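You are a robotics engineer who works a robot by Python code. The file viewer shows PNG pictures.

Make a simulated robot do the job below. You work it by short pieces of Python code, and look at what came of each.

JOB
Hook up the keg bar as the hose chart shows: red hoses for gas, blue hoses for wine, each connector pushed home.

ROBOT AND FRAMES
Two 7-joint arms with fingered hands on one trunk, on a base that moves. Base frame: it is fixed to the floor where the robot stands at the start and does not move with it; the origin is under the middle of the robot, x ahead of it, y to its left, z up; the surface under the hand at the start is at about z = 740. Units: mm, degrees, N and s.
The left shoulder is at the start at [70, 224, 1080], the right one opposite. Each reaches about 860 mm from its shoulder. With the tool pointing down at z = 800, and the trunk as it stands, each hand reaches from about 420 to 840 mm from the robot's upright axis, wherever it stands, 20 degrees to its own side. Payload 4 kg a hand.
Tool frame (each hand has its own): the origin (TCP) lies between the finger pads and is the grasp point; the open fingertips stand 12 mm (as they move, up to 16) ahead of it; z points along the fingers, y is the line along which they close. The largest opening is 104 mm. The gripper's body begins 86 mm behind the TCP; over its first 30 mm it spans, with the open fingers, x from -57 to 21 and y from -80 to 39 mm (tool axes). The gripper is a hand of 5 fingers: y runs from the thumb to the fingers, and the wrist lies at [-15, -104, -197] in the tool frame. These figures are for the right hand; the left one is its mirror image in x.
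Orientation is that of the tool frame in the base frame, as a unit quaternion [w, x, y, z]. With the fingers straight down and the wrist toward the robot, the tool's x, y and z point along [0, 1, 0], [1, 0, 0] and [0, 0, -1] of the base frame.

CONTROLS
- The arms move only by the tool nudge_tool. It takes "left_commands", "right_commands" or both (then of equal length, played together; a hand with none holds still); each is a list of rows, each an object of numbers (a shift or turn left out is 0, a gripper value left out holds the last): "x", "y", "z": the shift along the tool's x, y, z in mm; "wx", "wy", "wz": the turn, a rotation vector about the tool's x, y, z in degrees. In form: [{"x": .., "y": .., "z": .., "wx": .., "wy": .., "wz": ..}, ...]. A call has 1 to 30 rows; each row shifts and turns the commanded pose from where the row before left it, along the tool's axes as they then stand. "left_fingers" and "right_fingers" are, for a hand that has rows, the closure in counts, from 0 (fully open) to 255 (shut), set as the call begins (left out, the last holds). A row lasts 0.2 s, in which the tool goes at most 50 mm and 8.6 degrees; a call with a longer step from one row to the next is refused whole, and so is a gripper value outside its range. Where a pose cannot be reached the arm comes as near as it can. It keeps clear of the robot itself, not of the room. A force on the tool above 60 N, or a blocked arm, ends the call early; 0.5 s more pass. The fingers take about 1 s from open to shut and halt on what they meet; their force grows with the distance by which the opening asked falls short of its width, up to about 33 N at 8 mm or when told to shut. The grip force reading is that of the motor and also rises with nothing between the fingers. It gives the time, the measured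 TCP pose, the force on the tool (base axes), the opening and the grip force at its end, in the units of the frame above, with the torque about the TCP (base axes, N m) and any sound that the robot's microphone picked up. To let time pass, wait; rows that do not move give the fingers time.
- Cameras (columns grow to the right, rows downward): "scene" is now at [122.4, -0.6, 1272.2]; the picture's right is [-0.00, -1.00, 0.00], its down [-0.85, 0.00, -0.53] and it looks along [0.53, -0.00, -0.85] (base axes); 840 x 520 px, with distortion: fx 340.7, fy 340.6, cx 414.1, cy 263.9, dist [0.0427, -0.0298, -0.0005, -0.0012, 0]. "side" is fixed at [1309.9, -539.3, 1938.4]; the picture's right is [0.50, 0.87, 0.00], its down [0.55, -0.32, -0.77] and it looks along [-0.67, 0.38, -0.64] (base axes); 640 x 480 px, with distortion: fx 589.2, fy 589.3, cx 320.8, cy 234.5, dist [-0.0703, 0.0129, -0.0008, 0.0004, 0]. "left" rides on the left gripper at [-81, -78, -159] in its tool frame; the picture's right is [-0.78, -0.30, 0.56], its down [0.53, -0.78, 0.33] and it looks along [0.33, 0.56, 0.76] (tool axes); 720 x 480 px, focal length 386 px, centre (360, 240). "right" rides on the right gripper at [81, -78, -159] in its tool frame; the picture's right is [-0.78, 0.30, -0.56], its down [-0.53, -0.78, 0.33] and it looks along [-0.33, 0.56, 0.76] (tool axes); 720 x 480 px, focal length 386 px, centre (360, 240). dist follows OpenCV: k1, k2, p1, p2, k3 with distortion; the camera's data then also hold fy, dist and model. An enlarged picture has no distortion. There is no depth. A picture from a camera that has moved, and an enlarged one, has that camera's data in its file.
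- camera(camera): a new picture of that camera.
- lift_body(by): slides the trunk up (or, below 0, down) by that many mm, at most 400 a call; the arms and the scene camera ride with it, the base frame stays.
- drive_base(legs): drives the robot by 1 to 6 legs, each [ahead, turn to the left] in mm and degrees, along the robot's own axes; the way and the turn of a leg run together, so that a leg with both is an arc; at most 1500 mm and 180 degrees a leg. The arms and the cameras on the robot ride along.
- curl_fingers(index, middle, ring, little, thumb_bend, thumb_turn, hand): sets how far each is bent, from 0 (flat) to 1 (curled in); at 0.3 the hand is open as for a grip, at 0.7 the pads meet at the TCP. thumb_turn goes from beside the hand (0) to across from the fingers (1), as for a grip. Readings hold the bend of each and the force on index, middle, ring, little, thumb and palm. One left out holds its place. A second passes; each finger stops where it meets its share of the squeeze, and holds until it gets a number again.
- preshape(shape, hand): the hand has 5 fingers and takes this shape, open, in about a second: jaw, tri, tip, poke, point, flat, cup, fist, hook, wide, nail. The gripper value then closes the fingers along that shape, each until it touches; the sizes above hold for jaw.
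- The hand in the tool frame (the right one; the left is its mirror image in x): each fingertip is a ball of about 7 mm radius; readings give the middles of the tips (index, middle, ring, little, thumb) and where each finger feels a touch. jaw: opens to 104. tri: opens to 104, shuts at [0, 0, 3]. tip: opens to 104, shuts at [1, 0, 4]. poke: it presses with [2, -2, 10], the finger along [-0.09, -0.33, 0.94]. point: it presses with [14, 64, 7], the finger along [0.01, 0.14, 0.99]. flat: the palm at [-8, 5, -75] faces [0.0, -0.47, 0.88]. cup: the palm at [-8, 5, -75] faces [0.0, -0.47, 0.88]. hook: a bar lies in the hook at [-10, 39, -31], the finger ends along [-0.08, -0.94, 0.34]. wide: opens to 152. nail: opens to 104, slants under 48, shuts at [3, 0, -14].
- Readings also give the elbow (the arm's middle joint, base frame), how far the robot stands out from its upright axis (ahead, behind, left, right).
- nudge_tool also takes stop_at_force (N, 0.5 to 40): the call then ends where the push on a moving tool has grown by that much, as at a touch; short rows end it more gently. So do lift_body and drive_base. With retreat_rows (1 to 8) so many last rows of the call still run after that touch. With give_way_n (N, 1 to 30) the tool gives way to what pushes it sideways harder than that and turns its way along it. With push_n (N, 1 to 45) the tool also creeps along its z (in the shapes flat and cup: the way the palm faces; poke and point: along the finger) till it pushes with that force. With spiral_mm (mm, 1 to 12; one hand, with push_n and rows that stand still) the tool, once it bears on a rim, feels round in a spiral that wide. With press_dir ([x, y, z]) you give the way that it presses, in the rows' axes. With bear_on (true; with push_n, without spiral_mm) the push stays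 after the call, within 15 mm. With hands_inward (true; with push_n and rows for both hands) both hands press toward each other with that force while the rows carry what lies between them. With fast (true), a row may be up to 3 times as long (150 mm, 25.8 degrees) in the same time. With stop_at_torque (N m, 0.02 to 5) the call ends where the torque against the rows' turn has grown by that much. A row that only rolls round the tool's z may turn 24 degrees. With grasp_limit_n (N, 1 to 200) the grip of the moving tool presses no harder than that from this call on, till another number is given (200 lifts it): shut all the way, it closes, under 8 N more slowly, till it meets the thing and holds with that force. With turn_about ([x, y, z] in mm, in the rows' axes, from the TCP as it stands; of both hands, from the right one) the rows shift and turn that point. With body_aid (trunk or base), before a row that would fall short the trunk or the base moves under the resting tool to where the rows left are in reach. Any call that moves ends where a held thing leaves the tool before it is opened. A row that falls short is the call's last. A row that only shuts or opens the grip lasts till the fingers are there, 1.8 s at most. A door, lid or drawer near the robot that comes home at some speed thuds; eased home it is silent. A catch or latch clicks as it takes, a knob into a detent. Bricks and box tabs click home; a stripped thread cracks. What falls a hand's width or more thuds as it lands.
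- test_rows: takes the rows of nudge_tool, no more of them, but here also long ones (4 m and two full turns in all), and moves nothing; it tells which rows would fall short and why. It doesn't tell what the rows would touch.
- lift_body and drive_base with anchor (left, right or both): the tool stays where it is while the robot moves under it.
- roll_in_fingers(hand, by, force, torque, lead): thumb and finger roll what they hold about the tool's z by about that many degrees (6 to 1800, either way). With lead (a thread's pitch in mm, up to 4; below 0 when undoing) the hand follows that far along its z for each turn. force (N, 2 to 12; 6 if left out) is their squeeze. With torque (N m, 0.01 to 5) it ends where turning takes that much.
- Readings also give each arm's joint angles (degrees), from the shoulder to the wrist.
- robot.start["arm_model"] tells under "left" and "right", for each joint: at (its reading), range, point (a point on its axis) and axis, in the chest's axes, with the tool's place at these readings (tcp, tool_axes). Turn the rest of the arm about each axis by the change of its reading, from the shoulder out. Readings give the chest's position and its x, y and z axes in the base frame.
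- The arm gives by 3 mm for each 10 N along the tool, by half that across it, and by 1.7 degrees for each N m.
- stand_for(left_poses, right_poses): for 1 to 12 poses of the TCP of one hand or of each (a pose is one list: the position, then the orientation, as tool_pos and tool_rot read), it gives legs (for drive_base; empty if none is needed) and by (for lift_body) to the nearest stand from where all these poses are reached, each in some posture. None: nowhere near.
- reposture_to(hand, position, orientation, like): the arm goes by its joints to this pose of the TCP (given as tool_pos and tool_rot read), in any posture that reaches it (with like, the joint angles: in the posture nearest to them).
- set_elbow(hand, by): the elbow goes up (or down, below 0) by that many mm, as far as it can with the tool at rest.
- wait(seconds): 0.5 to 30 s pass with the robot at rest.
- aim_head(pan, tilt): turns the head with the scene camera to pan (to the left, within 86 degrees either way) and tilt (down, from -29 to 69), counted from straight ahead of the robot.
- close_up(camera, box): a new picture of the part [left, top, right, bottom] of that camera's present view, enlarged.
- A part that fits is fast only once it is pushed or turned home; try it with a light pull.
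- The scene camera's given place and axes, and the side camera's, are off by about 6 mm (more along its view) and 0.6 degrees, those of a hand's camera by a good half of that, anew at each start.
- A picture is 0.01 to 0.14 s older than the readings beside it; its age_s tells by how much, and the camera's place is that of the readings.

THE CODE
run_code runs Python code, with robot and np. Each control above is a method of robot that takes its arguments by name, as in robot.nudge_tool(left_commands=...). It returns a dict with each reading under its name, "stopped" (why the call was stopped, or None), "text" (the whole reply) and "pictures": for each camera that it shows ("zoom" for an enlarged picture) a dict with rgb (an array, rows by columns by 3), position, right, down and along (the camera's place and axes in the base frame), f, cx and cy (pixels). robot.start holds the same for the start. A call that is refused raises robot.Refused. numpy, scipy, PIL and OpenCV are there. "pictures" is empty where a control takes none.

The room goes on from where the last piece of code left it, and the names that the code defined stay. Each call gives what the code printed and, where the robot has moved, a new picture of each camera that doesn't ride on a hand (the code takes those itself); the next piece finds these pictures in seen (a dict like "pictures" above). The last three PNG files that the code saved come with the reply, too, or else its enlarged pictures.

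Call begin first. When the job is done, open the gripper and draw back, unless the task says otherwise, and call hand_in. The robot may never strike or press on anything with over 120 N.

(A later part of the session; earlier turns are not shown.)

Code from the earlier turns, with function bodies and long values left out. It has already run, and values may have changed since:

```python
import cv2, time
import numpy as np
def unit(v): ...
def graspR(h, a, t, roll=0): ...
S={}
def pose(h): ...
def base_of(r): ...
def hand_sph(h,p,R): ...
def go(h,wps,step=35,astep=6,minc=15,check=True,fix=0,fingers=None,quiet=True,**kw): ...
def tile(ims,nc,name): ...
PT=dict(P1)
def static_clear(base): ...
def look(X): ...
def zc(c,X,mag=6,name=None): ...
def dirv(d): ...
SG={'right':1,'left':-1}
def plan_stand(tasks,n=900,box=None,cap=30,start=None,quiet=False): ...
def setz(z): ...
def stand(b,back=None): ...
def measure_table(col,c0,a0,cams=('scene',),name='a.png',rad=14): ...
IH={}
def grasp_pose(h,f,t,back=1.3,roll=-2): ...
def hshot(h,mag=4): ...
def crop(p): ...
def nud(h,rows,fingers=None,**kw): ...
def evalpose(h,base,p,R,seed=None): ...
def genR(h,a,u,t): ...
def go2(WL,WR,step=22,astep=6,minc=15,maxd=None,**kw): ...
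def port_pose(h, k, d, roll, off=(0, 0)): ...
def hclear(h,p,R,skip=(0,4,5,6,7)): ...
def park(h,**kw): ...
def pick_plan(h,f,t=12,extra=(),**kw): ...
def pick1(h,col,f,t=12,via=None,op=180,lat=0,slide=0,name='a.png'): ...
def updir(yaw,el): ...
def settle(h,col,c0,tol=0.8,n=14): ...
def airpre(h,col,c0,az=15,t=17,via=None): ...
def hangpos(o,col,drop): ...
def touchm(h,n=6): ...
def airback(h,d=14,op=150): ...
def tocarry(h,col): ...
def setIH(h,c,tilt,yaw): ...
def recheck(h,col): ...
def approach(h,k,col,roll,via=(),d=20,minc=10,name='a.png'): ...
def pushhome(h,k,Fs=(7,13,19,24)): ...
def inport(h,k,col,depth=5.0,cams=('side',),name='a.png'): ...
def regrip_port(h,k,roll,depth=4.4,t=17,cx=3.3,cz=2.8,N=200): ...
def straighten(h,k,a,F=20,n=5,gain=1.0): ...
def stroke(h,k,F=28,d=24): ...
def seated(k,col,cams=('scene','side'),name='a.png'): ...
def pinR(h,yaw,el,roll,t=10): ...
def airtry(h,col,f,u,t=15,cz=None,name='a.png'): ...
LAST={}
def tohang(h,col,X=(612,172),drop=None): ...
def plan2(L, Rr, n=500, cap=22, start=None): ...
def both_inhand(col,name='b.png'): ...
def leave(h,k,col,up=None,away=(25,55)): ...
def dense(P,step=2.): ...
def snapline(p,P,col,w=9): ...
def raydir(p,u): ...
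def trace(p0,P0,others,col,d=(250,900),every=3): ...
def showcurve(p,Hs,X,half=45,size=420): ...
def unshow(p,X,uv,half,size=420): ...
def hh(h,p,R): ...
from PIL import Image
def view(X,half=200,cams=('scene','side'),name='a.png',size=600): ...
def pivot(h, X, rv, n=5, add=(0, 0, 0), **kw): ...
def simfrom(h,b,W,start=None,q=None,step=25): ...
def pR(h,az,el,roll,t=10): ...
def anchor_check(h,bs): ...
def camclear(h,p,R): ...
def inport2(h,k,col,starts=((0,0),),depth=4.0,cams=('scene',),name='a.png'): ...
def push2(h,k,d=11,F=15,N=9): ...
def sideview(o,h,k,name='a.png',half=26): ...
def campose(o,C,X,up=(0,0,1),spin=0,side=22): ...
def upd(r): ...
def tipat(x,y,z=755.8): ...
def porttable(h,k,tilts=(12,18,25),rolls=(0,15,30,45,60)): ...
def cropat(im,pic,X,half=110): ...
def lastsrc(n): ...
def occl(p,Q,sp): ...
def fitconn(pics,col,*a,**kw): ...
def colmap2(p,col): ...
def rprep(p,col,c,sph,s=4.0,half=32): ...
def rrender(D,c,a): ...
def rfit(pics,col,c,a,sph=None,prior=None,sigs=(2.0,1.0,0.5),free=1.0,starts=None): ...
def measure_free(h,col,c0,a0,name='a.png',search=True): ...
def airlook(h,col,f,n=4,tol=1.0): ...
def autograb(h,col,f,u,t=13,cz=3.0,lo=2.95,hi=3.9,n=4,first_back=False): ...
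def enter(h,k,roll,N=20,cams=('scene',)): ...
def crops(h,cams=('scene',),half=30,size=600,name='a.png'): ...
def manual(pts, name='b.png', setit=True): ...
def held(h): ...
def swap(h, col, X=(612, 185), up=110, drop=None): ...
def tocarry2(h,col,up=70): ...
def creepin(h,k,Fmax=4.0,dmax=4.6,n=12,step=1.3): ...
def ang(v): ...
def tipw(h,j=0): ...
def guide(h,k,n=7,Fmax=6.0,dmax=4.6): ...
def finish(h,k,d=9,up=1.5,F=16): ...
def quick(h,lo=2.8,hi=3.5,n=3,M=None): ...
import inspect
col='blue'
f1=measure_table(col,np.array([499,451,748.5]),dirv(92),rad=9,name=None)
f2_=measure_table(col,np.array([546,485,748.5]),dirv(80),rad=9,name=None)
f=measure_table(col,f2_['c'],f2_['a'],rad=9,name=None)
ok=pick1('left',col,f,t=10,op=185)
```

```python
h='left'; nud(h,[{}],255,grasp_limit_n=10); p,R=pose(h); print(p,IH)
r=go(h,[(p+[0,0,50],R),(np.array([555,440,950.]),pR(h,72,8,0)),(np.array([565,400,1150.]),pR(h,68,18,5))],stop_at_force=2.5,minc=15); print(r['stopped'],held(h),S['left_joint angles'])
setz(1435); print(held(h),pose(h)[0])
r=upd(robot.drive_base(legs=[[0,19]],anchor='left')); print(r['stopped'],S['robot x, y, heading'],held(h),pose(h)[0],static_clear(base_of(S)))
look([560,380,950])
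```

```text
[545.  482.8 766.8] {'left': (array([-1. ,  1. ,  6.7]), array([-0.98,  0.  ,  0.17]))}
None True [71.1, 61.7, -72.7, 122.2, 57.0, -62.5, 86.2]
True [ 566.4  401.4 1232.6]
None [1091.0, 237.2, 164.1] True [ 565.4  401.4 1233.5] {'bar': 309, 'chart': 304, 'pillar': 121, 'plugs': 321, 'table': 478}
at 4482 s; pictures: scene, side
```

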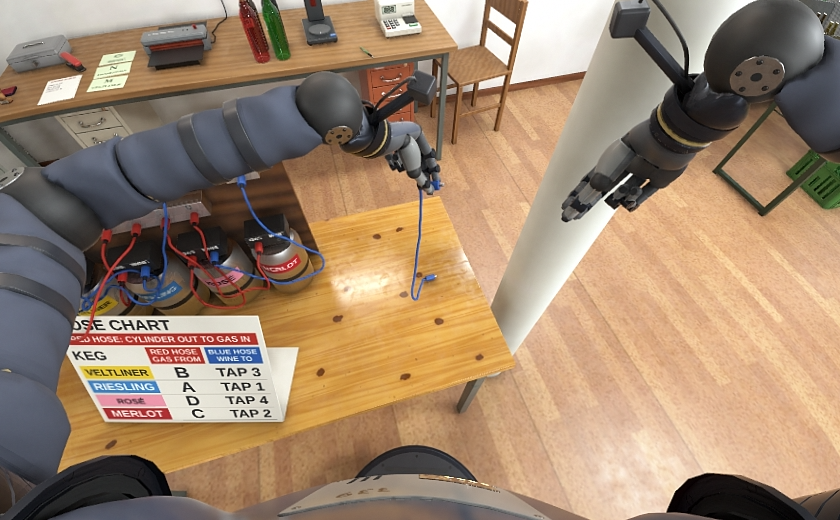

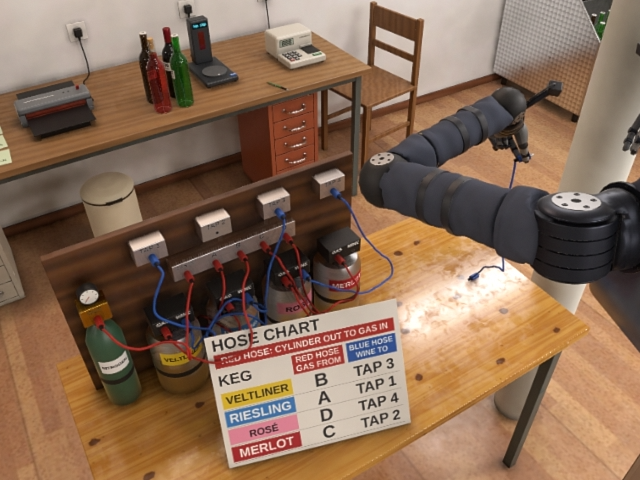

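```python
hd=base_of(S)[2]; h='left'
r=go(h,[(np.array([560,395,1370.]),pR(h,70,32,8)),(np.array([600,260,1590.]),graspR(h,updir(hd+SG[h]*90,42),10,SG[h]*10))],stop_at_force=2.5,minc=15); print(r['stopped'],held(h),S['left_joint angles'])
upd(robot.wait(seconds=2)); c0=hangpos('left',col,570); print(c0)
u,f=airpre('right',col,c0,t=10); tile(f['ims'],2,'a.png')
```

```text
None True [96.9, 48.4, -45.2, 101.0, 103.7, -81.5, 76.3]
guess [ 592.8   233.25 1021.6 ] blobs [array([ 614.,  243., 1022.]), array([ 706.,   41., 1022.]), array([ 699.,   14., 1022.]), array([ 684.,  -36., 1022.])]
[ 613.78  243.18 1021.6 ]
settled after 2
free [ 602.76  242.65 1010.21] [-0.01  0.01 -1.  ] [100, 98] (8.4, 0.1, 0, [-0.1])
at 4512 s; pictures: scene, side, a.png
```

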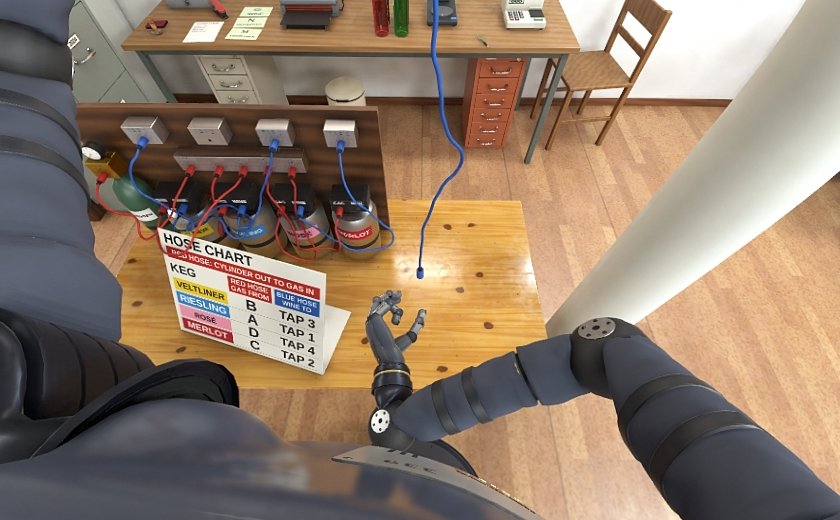

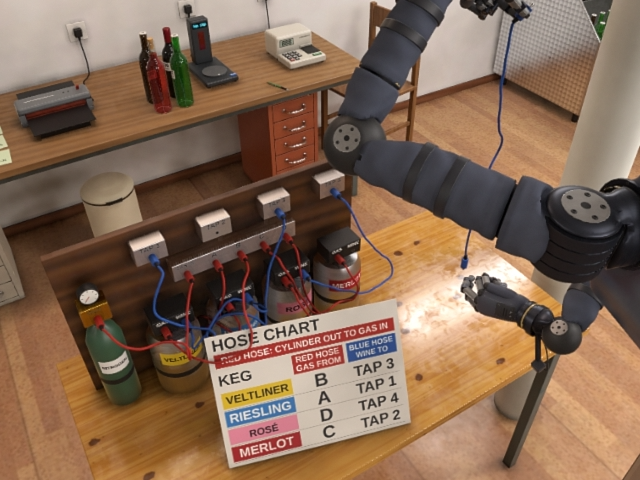

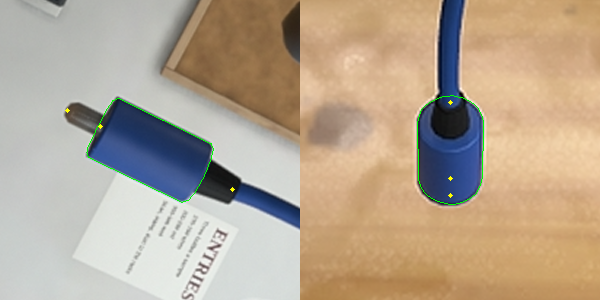

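```python
ok=autograb('right',col,f,u,t=9,cz=2.9,n=2,lo=2.75,hi=3.7); nud('right',[{}],255,grasp_limit_n=10); print(ok,held('right'),held('left'),IH)
```

```text
free [ 602.72  243.64 1009.57] [ 0.01 -0.   -1.  ] [100, 89] (3.1, 0.1, 0, [1.0])
free [ 602.77  243.66 1009.6 ] [ 0.01 -0.   -1.  ] [100, 87] (2.9, 0.1, 0, [1.1])
   touch z [4.  1.9 1.8] M 2.59 dz [-0.2 -2.8 -0.4] dx [-0.5  1.5 -0.2] x [ 8.8 -7.8  0.1] y [ 6.   6.9 -9.2] gap 10.0 F [6.9, 6.2, 13.3]
   touch z [4.  1.8 2. ] M 2.60 dz [-0.2 -2.9 -0.2] dx [-0.1  1.6 -0.6] x [ 9.2 -7.7 -0.3] y [ 6.1  6.8 -9.1] gap 10.0 F [7.0, 6.3, 13.4]
try 0 cz 2.9 M 2.6
free [ 602.82  242.45 1009.08] [ 0.01 -0.01 -1.  ] [100, 90] (4.5, 0.1, 0, [1.2])
free [ 602.82  241.86 1009.94] [ 0.02 -0.   -1.  ] [100, 86] (3.7, 0.1, 0, [0.4])
free [ 602.82  241.2  1010.41] [ 0.02 -0.   -1.  ] [99, 86] (3.6, 0.1, 0, [0.3])
   touch z [4.8 5.1 5. ] M 4.98 dz [0.5 0.8 1.6] dx [-0.4 -1.6  0.2] x [ 8.1 -9.2 -0.2] y [  4.1   6.1 -10.9] gap 9.3 F [6.6, 6.4, 12.7]
   touch z [4.9 5.2 4.8] M 4.97 dz [0.6 0.9 1.4] dx [-0.6 -1.3  0.2] x [ 7.9 -8.9 -0.2] y [  3.7   5.9 -10.9] gap 9.3 F [6.5, 6.2, 12.6]
try 1 cz 3.38 M 4.97
False True True {'left': (array([-1. ,  1. ,  6.7]), array([-0.98,  0.  ,  0.17])), 'right': (array([2. , 0. , 2.4]), array([0.97, 0.  , 0.22]))}
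at 4553 s; pictures: scene, side, b.png, a.png
```

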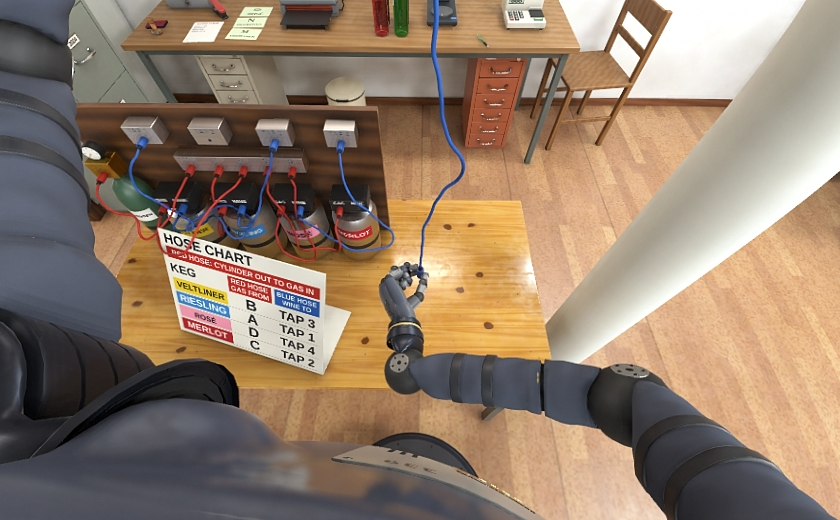

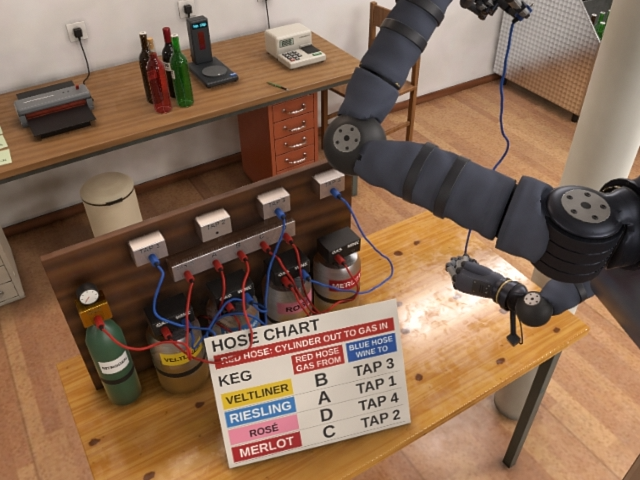

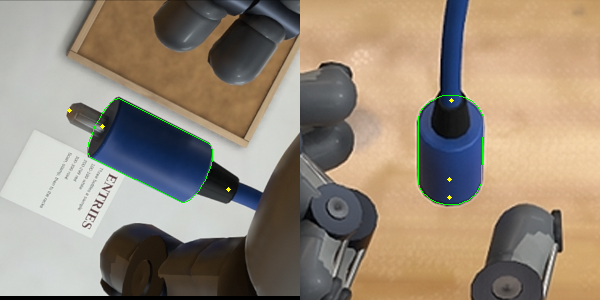

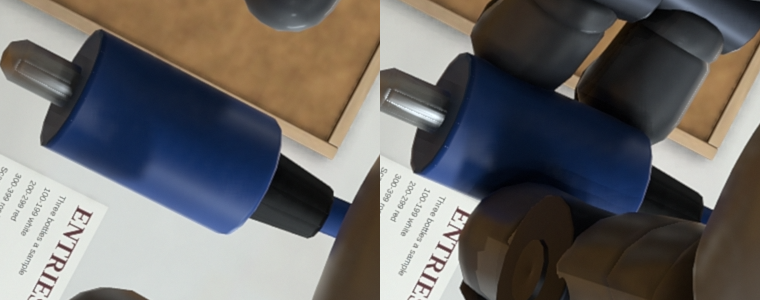

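```python
print('left',touchm('left',1))
M=quick('right',lo=2.75,hi=3.8,n=3,M=4.97); print(M,held('right'),held('left'))
Image.fromarray(crop(hshot('right'))).save('a.png') if isinstance(crop(hshot('right')),np.ndarray) else tile([crop(hshot('right'))],1,'a.png')
```

```text
touch z [5.7 5.1 4.7] M 5.17 dz [2.  2.2 1.2] dx [1.1 1.  0.1] x [-8.2  9.7  1.2] y [ 6.3  7.4 -7.4] gap 10.6 F [3.9, 4.0, 8.0]
left 5.166666666666667
   touch z [4.3 2.  1. ] M 2.44 dz [ 0.4 -1.2 -1.8] dx [-0.9  0.2  0.4] x [ 7.6 -7.8  0.1] y [ 7.   7.2 -9. ] gap 10.8 F [6.6, 5.3, 11.0]
   touch z [3.  3.  2.8] M 2.94 dz [-1.  -0.4 -0.4] dx [-0.   0.3 -0.1] x [ 9.1 -8.2  0. ] y [ 7.3  7.2 -8.1] gap 11.5 F [5.5, 5.2, 10.7]
2.9416666666666664 True True
at 4566 s; pictures: scene, side, a.png
```

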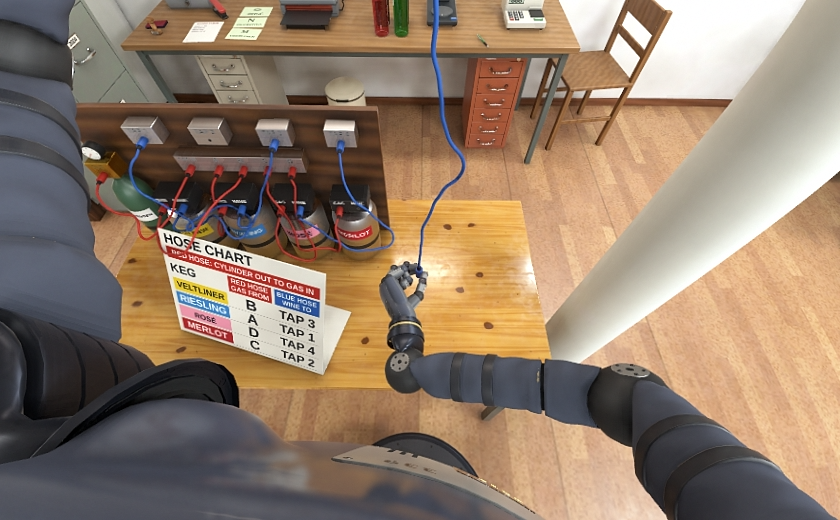

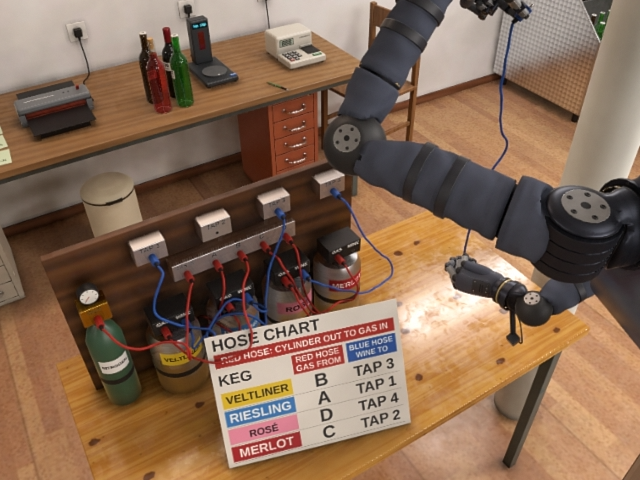

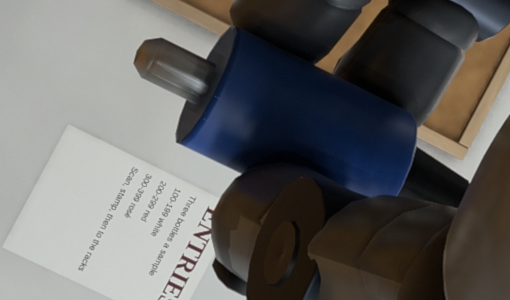

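```python
u=swap('right',col,X=(605,240),drop=552); print(u,held('right'),held('left'))
if u is not None:
    airback('left',55); upd(robot.wait(seconds=1.5)); c0=hangpos('right',col,572); R=genR('left',[0,0,-1],u,10)
    go('left',[(c0-u*65-R[:,1]*20+[0,0,5],R)],minc=15); look(c0); settle('left',col,c0); f=measure_free('left',col,c0,[0,0,-1])
    print(touchm('right',1))
```

```text
0 [4.1, 4.8, 0.0, 0.0, 8.8, 0.0] [4.5, 3.5, 0.1, 0.1, 7.9, 0.0] [-0.2, 0.0, 0.3] [-0.4, -0.4, 0.1]
1 [4.3, 4.3, 0.0, 0.1, 8.6, 0.0] [4.3, 3.8, 0.0, 0.1, 7.8, 0.1] [0.5, 0.2, -0.5] [0.1, 1.1, -0.9]
2 [4.4, 4.2, 0.1, 0.1, 8.5, 0.0] [5.1, 3.2, 0.0, 0.0, 8.5, 0.0] [-0.3, 0.3, -0.2] [0.4, 0.9, -0.6]
3 [4.9, 4.2, 0.0, 0.0, 8.9, 0.1] [3.6, 3.2, 0.0, 0.0, 6.8, 0.0] [0.8, -0.2, -0.8] [0.4, 0.5, 1.0]
[-1.    0.02  0.  ] True True
guess [ 607.34  251.67 1019.1 ] blobs [array([ 586.,  261., 1019.]), array([ 705.,   41., 1019.]), array([ 449.,  -45., 1019.])]
settled after 2
free [ 605.01  261.79 1056.56] [ 0.53  0.2  -0.83] [100, 91] (157.8, 0.1, 0, [4.9])
   touch z [3.4 3.2 3.4] M 3.33 dz [-0.6  0.4  0.7] dx [-1.   0.5  0.3] x [ 7.2 -8.3  0.4] y [ 6.9  6.8 -8.7] gap 10.4 F [3.8, 4.9, 8.7]
3.3333333333333335
at 4605 s; pictures: scene, side, a.png
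```

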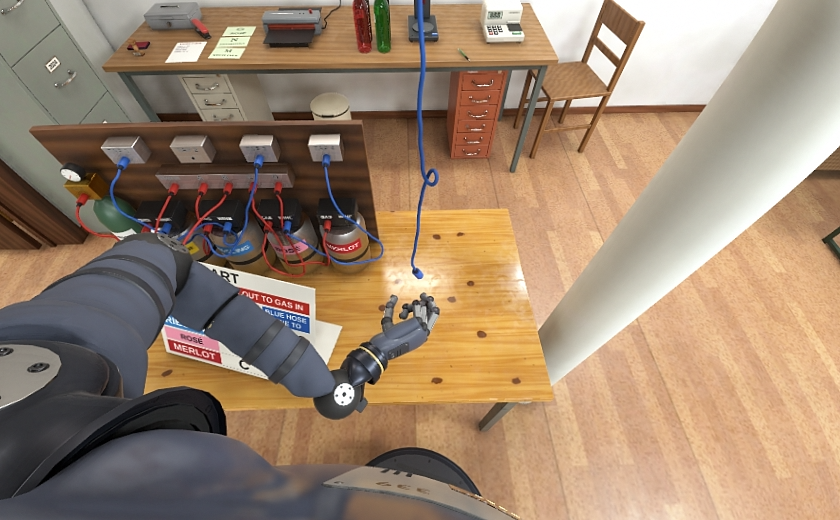

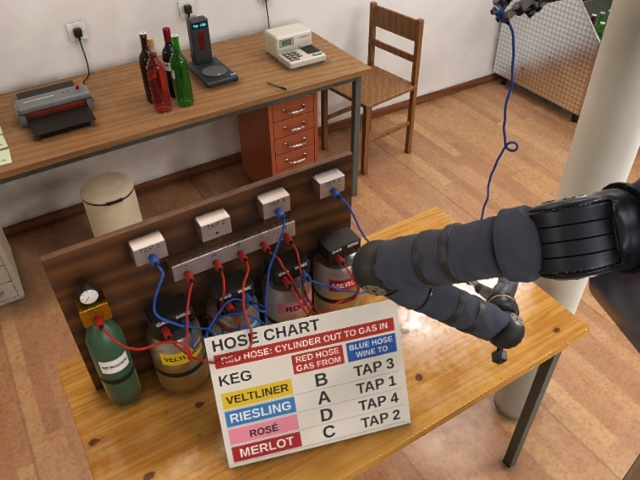

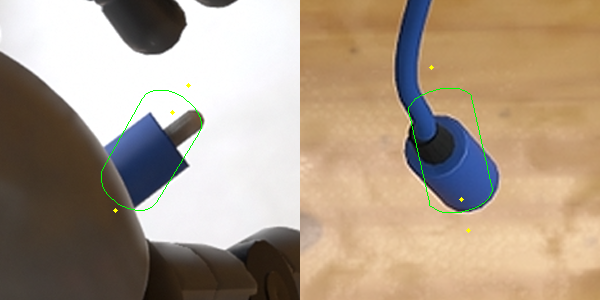

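```python
c0=np.array([603,262,1050.]); a0=unit(np.array([-0.3,0.3,-0.9])); R=genR('left',a0,u,10)
go('left',[(c0-u*65-R[:,1]*20+[0,0,0],R)],minc=15); look(c0); settle('left',col,c0); f=measure_free('left',col,c0,a0)
```

```text
settled after 2
free [ 609.44  257.61 1061.67] [-0.22  0.3  -0.93] [100, 98] (11.6, 0.1, 0, [-0.2])
at 4611 s; pictures: scene, side, a.png
```

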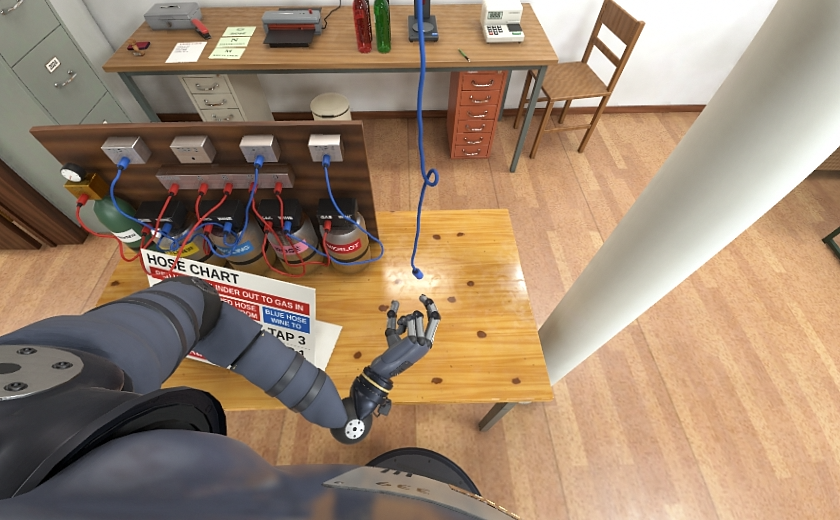

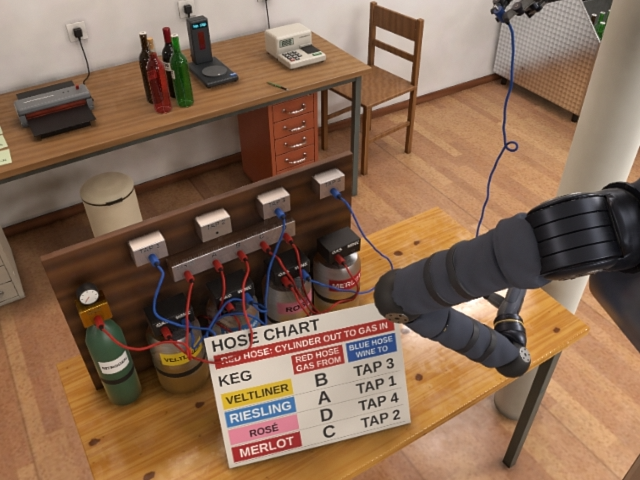

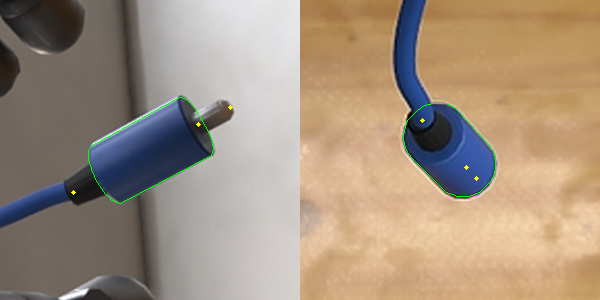

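```python
ok=autograb('left',col,f,u,t=8,cz=3.3,n=1,lo=2.75,hi=3.9); nud('left',[{}],255,grasp_limit_n=10); print(ok,held('right'),held('left'),IH); print(touchm('right',1))
```

```text
free [ 609.44  256.82 1061.6 ] [-0.2   0.29 -0.94] [100, 82] (6.8, 0.1, 0, [-0.9])
free [ 609.49  256.79 1061.54] [-0.2   0.29 -0.94] [100, 82] (5.9, 0.1, 0, [-0.9])
   touch z [4.3 3.1 2.3] M 3.21 dz [0.7 0.2 0.9] dx [0.4 0.1 0.3] x [-8.   8.9  0.4] y [ 7.3  6.7 -7.9] gap 11.8 F [6.9, 7.0, 13.6]
   touch z [4.  3.1 2.3] M 3.14 dz [0.4 0.2 0.9] dx [ 0.3  0.4 -0.4] x [-8.1  9.2 -0.3] y [ 7.3  6.8 -7.9] gap 11.8 F [7.0, 6.9, 13.4]
try 0 cz 3.3 M 3.14
True True True {'left': (array([-2. ,  0. ,  2.4]), array([-0.98,  0.  ,  0.21])), 'right': (array([2. , 0. , 2.4]), array([0.97, 0.  , 0.22]))}
   touch z [4.2 2.7 2.6] M 3.17 dz [ 0.5 -1.3 -0.5] dx [-0.5 -0.3 -0.4] x [ 7.5 -9.1 -0.1] y [ 6.6  6.7 -8.3] gap 10.4 F [4.8, 3.9, 8.7]
3.1666666666666665
at 4627 s; pictures: scene, side, b.png, a.png
```

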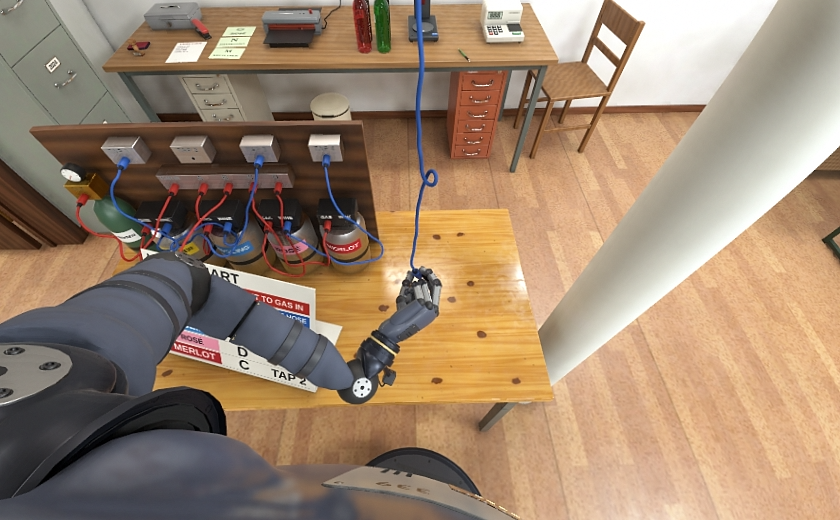

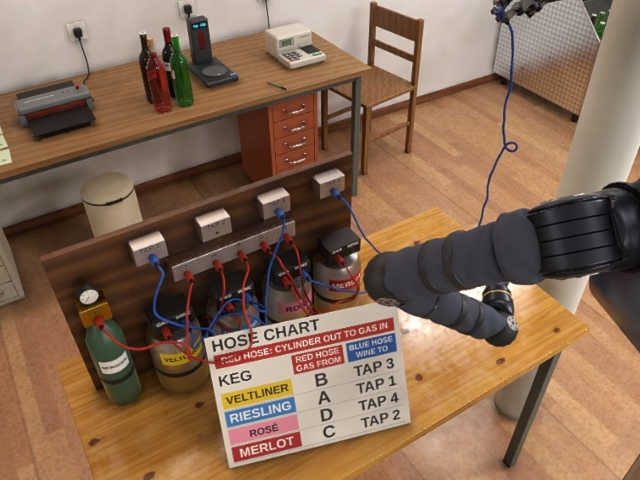

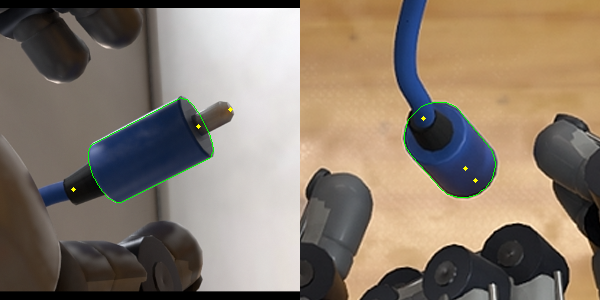

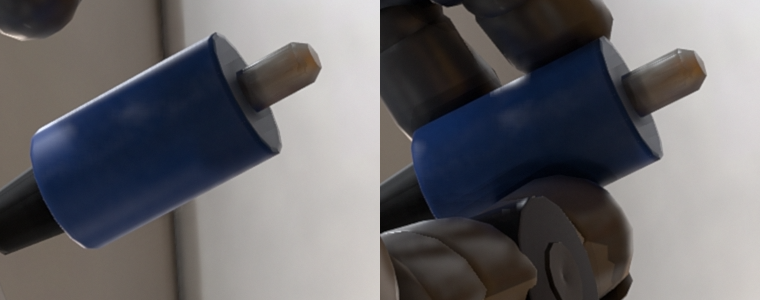

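```python
print(tocarry2('left',col))
crops('left',name='a.png'); CL=LAST['crops']; crops('right',name='b.png'); CR=LAST['crops']
print(touchm('left',1),touchm('right',1))
```

```text
0 [4.6, 4.9, 0.0, 0.1, 9.3, 0.0] [4.6, 4.5, 0.0, 0.0, 9.0, 0.0] [0.4, -1.2, 0.1] [-0.4, -1.1, -0.7]
1 [4.6, 4.8, 0.1, 0.0, 9.2, 0.1] [5.0, 4.1, 0.0, 0.0, 8.7, 0.0] [0.5, 0.2, 0.1] [0.1, 0.3, -0.4]
2 [4.6, 4.7, 0.0, 0.0, 9.2, 0.0] [4.8, 3.9, 0.0, 0.0, 8.6, 0.0] [-0.6, -0.4, 0.9] [-0.5, -0.9, 0.9]
True
   touch z [4.1 3.8 3.6] M 3.83 dz [-0.2  0.   1.1] dx [-0.8  0.3  0.5] x [-8.6  9.4  0.3] y [ 6.3  7.  -9.1] gap 9.9 F [4.6, 4.9, 9.2]
   touch z [4.4 3.  3.4] M 3.60 dz [ 0.4 -0.4  0.8] dx [-0.7  0.9  0.4] x [ 7.5 -8.4 -0.1] y [ 7.   6.7 -8. ] gap 10.6 F [4.9, 4.1, 8.7]
3.8333333333333335 3.6
at 4643 s; pictures: scene, side, a.png, b.png
```

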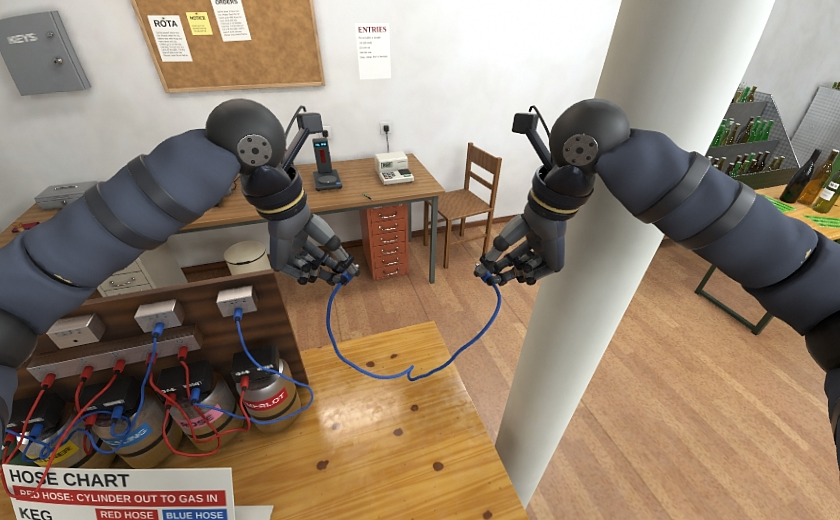

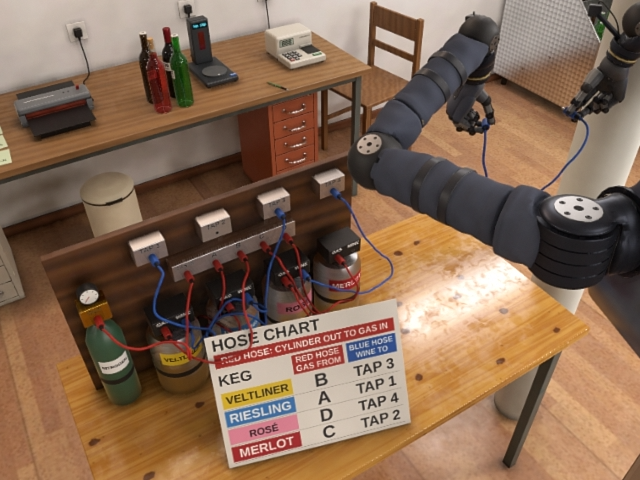

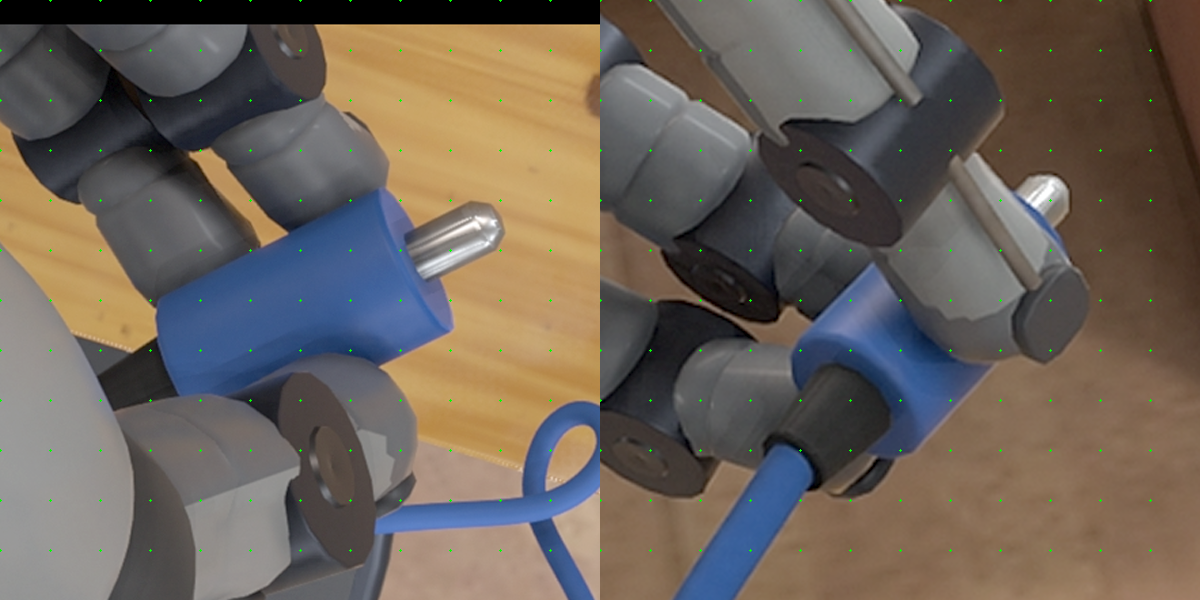

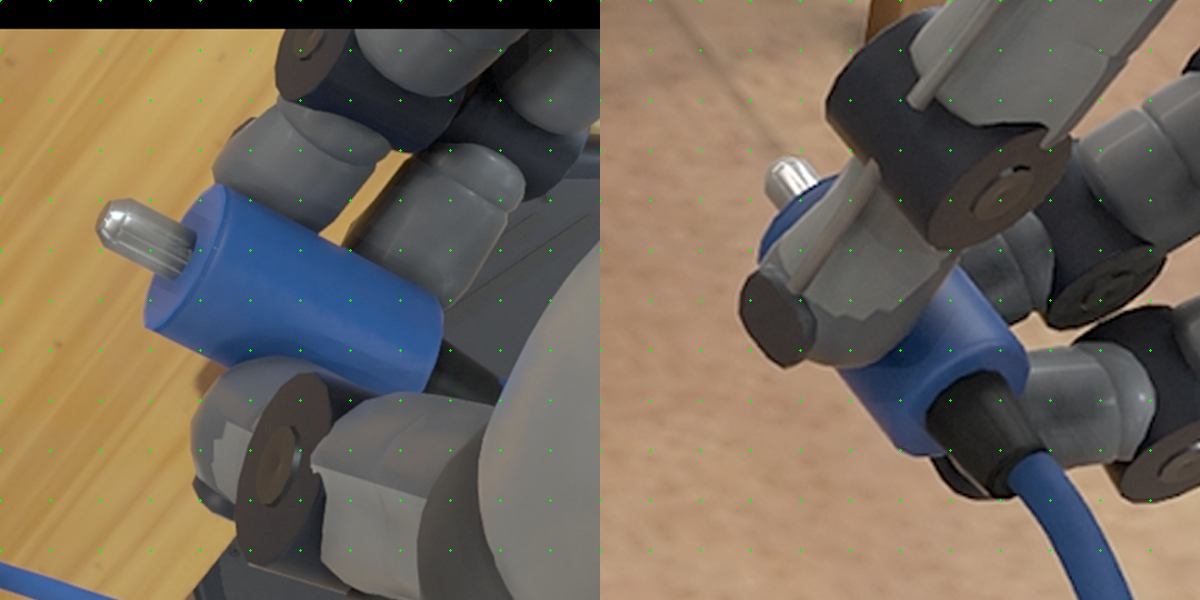

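```python
LAST['crops']=CL; manual([(0,21.95,494,224),(0,13.25,417,258),(0,-13.25,195,371),(1,21.95,1052,187),(1,-13.25,852,398)],name='a.png')
LAST['crops']=CR; manual([(0,21.95,106,221),(0,13.25,185,256),(0,-13.25,402,368),(1,21.95,783,170),(1,-13.25,966,400)],name='b.png')
for h,k,ros in (('left','T2',(15,30)),('right','MW',(45,52,60))):
    for ro in ros:
        p,R=port_pose(h,k,-8.7,ro); print(h,k,ro,hclear(h,p,R),camclear(h,p,R))
bb=plan2(('T2',25),('MW',52))
```

```text
left c [-1.04 -1.11  4.9 ] tilt 11.0 yaw 0.1 tip [-22.59  -1.06   9.08] res px [ 8. -2.  8.  3.  2.  5. -9.  2. -9.  4.]
right c [ 1.12 -0.81  3.47] tilt 6.8 yaw -1.4 tip [22.92 -1.35  6.05] res px [ 2. -4. -0. -0.  6.  1. -6. -3. -2.  2.]
left T2 15 {'bar': (9, 1), 'chart': (174, 12), 'plugs': (84, 8)} {'bar': 81, 'plugs': 156}
left T2 30 {'bar': (9, 1), 'chart': (166, 12), 'plugs': (73, 14)} {'bar': 79, 'plugs': 149}
right MW 45 {'bar': (8, 1), 'chart': (169, 13), 'plugs': (38, 1)} {'bar': 21, 'plugs': 61}
right MW 52 {'bar': (9, 1), 'chart': (171, 13), 'plugs': (42, 1)} {'bar': 25, 'plugs': 80}
right MW 60 {'bar': (8, 1), 'chart': (173, 13), 'plugs': (46, 1)} {'bar': 38, 'plugs': 98}
stand [1020.  -88.  182. 1400.] [(31, [89, 20, -101, 63, 79, -82, 140]), (26, [83, 26, -91, 76, 70, -89, 146]), (34, [48, 32, -56, 64, 67, -72, 118]), (46, [49, 40, -65, 76, 72, -67, 126])]
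at 4643 s; pictures: a.png, b.png
```

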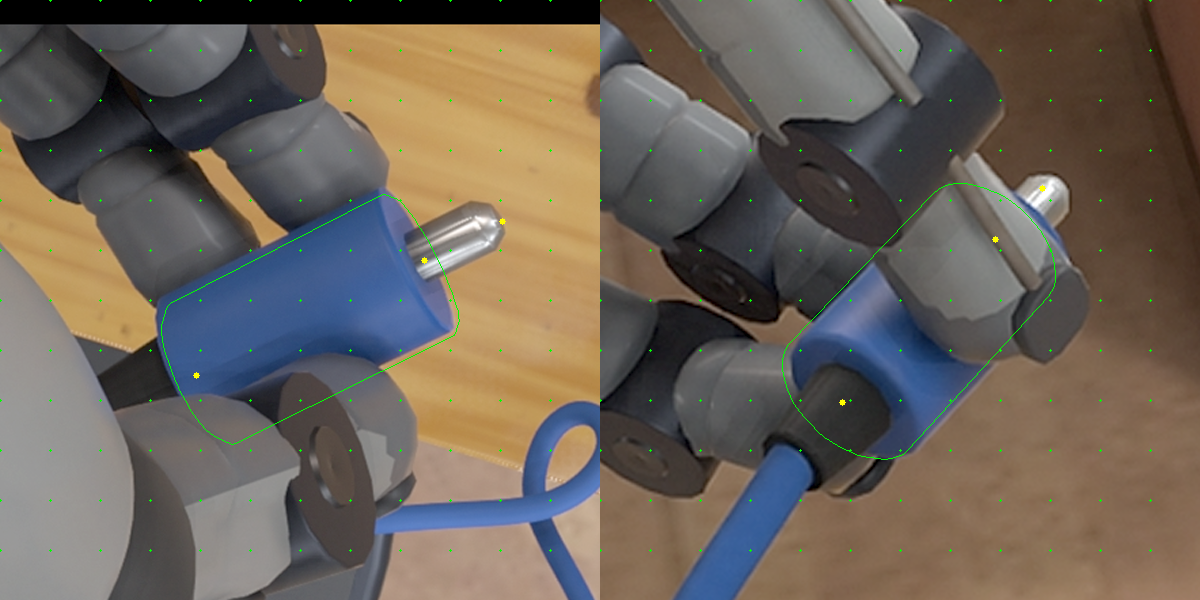

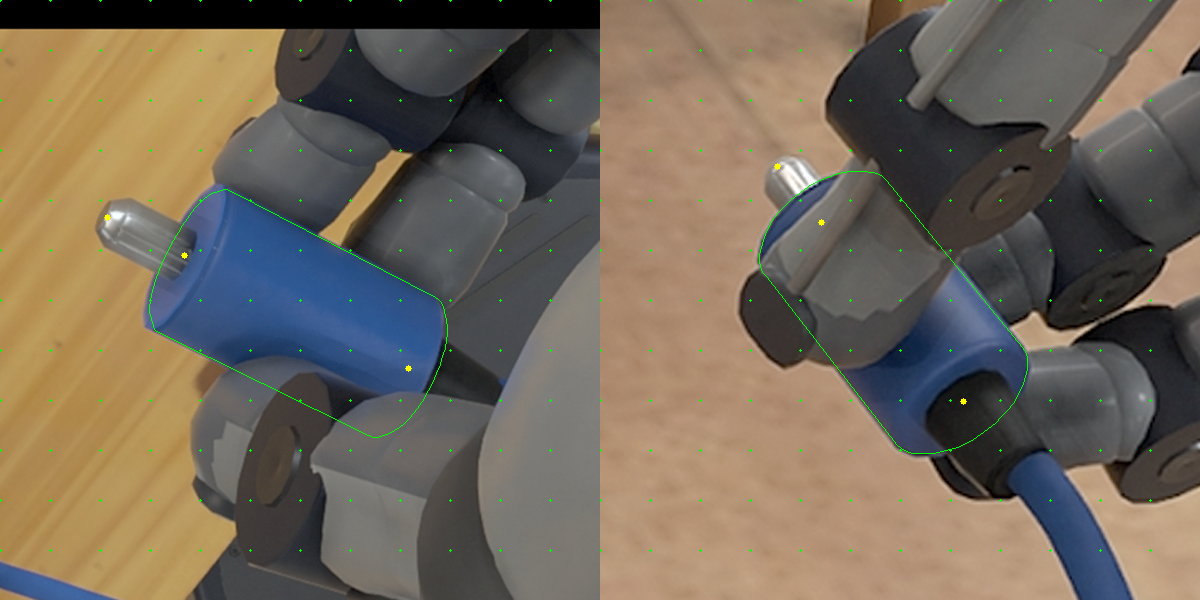

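```python
stand((1030,-88,182,1400)); print(held('left'),held('right'))
look(PT['MW']+[40,0,40])
ims=[np.asarray(zc(c,PT['MW']+[40,0,30],mag=m)['rgb']).astype(np.uint8) for c,m in (('scene',3),('side',4))]
tile([cv2.resize(i,(700,int(700*i.shape[0]/i.shape[1])))[:430] for i in ims],2,'a.png')
s=lastsrc('trace'); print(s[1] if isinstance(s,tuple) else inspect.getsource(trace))
```

```text
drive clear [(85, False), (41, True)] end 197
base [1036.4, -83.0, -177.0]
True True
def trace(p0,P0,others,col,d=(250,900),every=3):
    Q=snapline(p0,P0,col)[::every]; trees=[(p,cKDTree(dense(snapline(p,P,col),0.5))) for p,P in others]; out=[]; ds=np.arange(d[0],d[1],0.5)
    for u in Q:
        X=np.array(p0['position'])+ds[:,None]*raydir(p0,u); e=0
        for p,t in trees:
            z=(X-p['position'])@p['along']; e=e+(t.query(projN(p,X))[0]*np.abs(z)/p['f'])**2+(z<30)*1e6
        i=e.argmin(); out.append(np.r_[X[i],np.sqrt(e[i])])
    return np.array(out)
at 4655 s; pictures: scene, side, a.png
```

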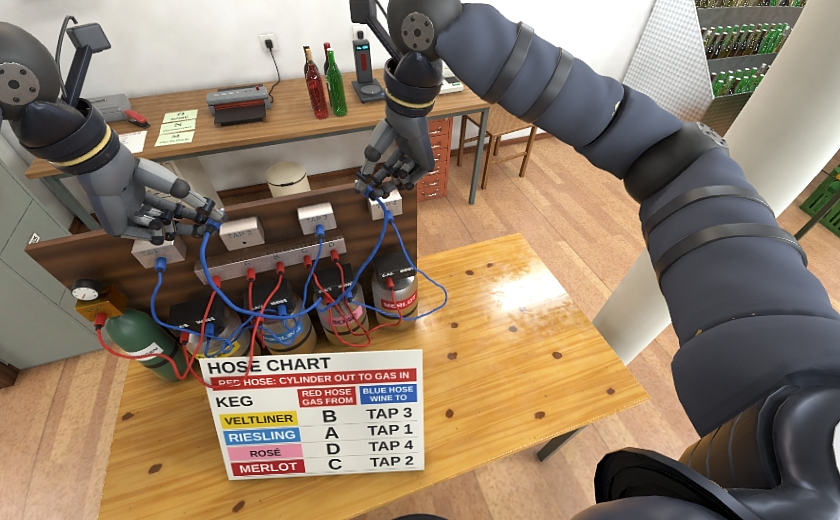

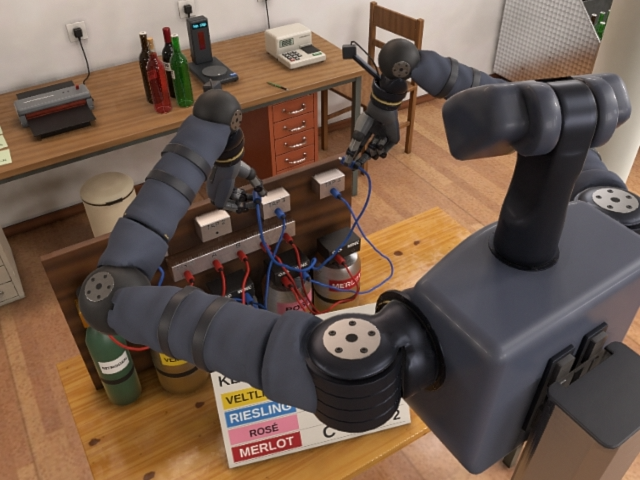

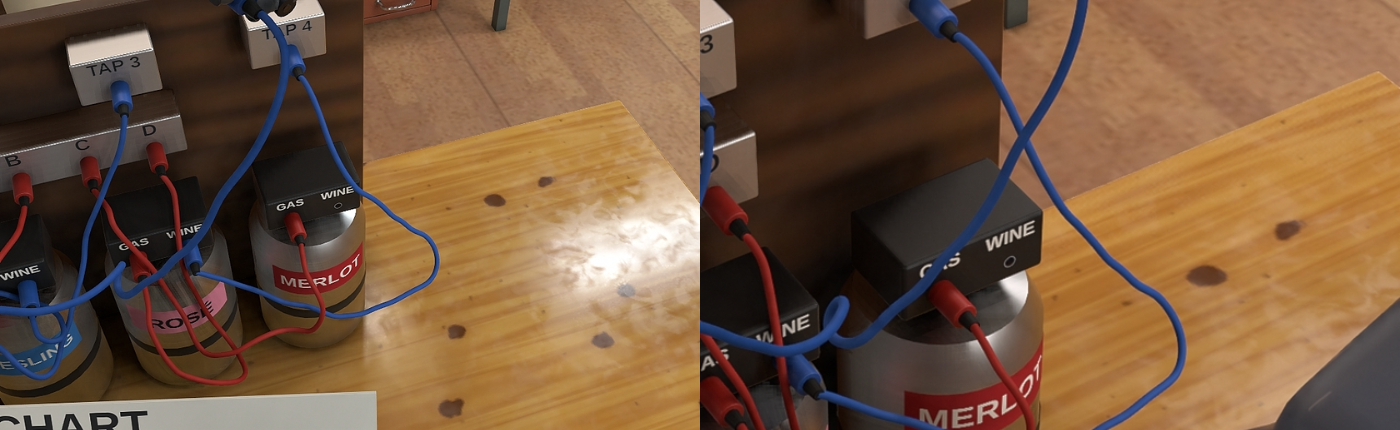

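```python
ps=[zc(c,PT['MW']+[40,0,30],mag=m) for c,m in (('scene',3),('side',4))]
P0=np.array([(300,78),(320,125),(345,172),(365,195),(400,222),(428,238),(437,262),(420,288),(390,302)])*1.2
P1=(np.array([(960,38),(990,70),(1010,105),(1040,170),(1075,220),(1140,285),(1168,310),(1182,345),(1170,380),(1110,425)])-[700,0])*640/700
T4h=trace(ps[0],P0,[(ps[1],P1)],'blue',d=(600,1100),every=4); print(T4h.round(0))
for ro in (30,38,45,52,60):
  out=[]
  for d in (60,30,10,-8.7):
    p,R=port_pose('right','MW',d,ro); C,r=hand_sph('right',p,R); D=np.linalg.norm(C[:,None]-T4h[None,:,:3],axis=2)-r[:,None]; i,j=np.unravel_index(D.argmin(),D.shape); out.append((round(D.min()),int(i),int(j)))
  print(ro,out)
```

```text
[[ 366.   51. 1117.    1.]
 [ 381.   56. 1109.    0.]
 [ 395.   58. 1099.    0.]
 [ 406.   61. 1086.    0.]
 [ 409.   66. 1065.    0.]
 [ 420.   71. 1051.    0.]
 [ 423.   80. 1029.    0.]
 [ 419.   97. 1002.    0.]
 [ 417.  114.  976.    0.]
 [ 418.  131.  953.    0.]
 [ 419.  149.  930.    0.]
 [ 425.  164.  910.    0.]
 [ 440.  164.  895.    0.]
 [ 459.  146.  897.    0.]
 [ 453.  130.  879.    0.]
 [ 459.  109.  879.    0.]]
30 [(34, 3, 6), (7, 3, 5), (-9, 3, 5), (-1, 3, 5)]
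38 [(34, 2, 6), (6, 2, 6), (-2, 2, 6), (1, 9, 9)]
45 [(34, 2, 6), (5, 2, 6), (-4, 2, 6), (-4, 9, 9)]
52 [(35, 8, 9), (5, 8, 9), (-3, 8, 9), (-3, 9, 9)]
60 [(36, 8, 9), (8, 8, 9), (3, 8, 9), (3, 9, 9)]
at 4655 s; pictures: 6929_zoom.png, 6931_zoom.png
```

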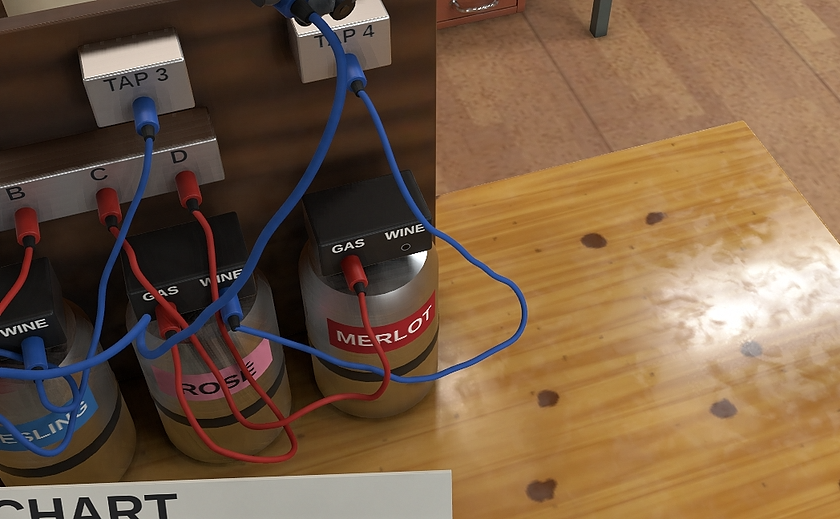

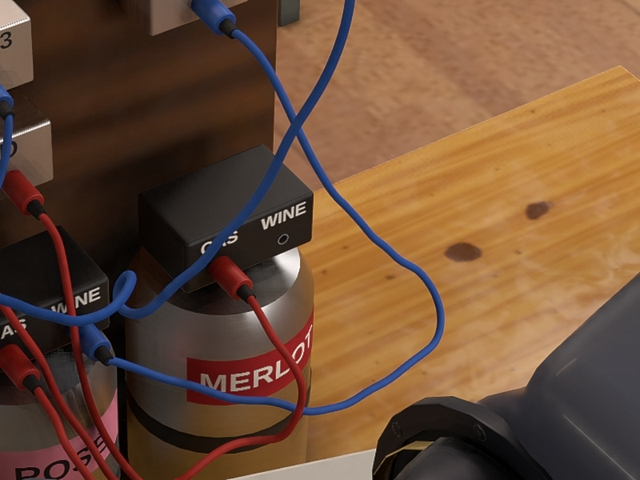

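```python
pl,Rl=port_pose('left','T2',55,25); pr,Rr=port_pose('right','MW',58,55)
r=go2([(pl+[10,20,90],Rl),(pl+[0,25,5],Rl)],[(pr+[10,0,200],Rr),(pr+[0,0,8],Rr)],step=15,astep=5,minc=8,maxd=400)
print(r['stopped'],S['left_force'],S['right_force'],S['left_finger forces'],S['right_finger forces'])
h,k,ro='right','MW',55
look(PT[k]+[20,-20,0]); r=go(h,[port_pose(h,k,14,ro)],step=7,check=False,stop_at_force=3); print(r['stopped'],S['right_force'])
crops('right',cams=('scene','side'),size=500)
```

```text
None [0.2, -1.1, 1.0] [0.0, 0.6, -1.0] [5.2, 4.0, 0.0, 0.0, 9.3, 0.0] [5.0, 4.2, 0.0, 0.0, 9.0, 0.0]
None [-1.0, 0.4, 0.0]
at 4664 s; pictures: scene, side, a.png
```

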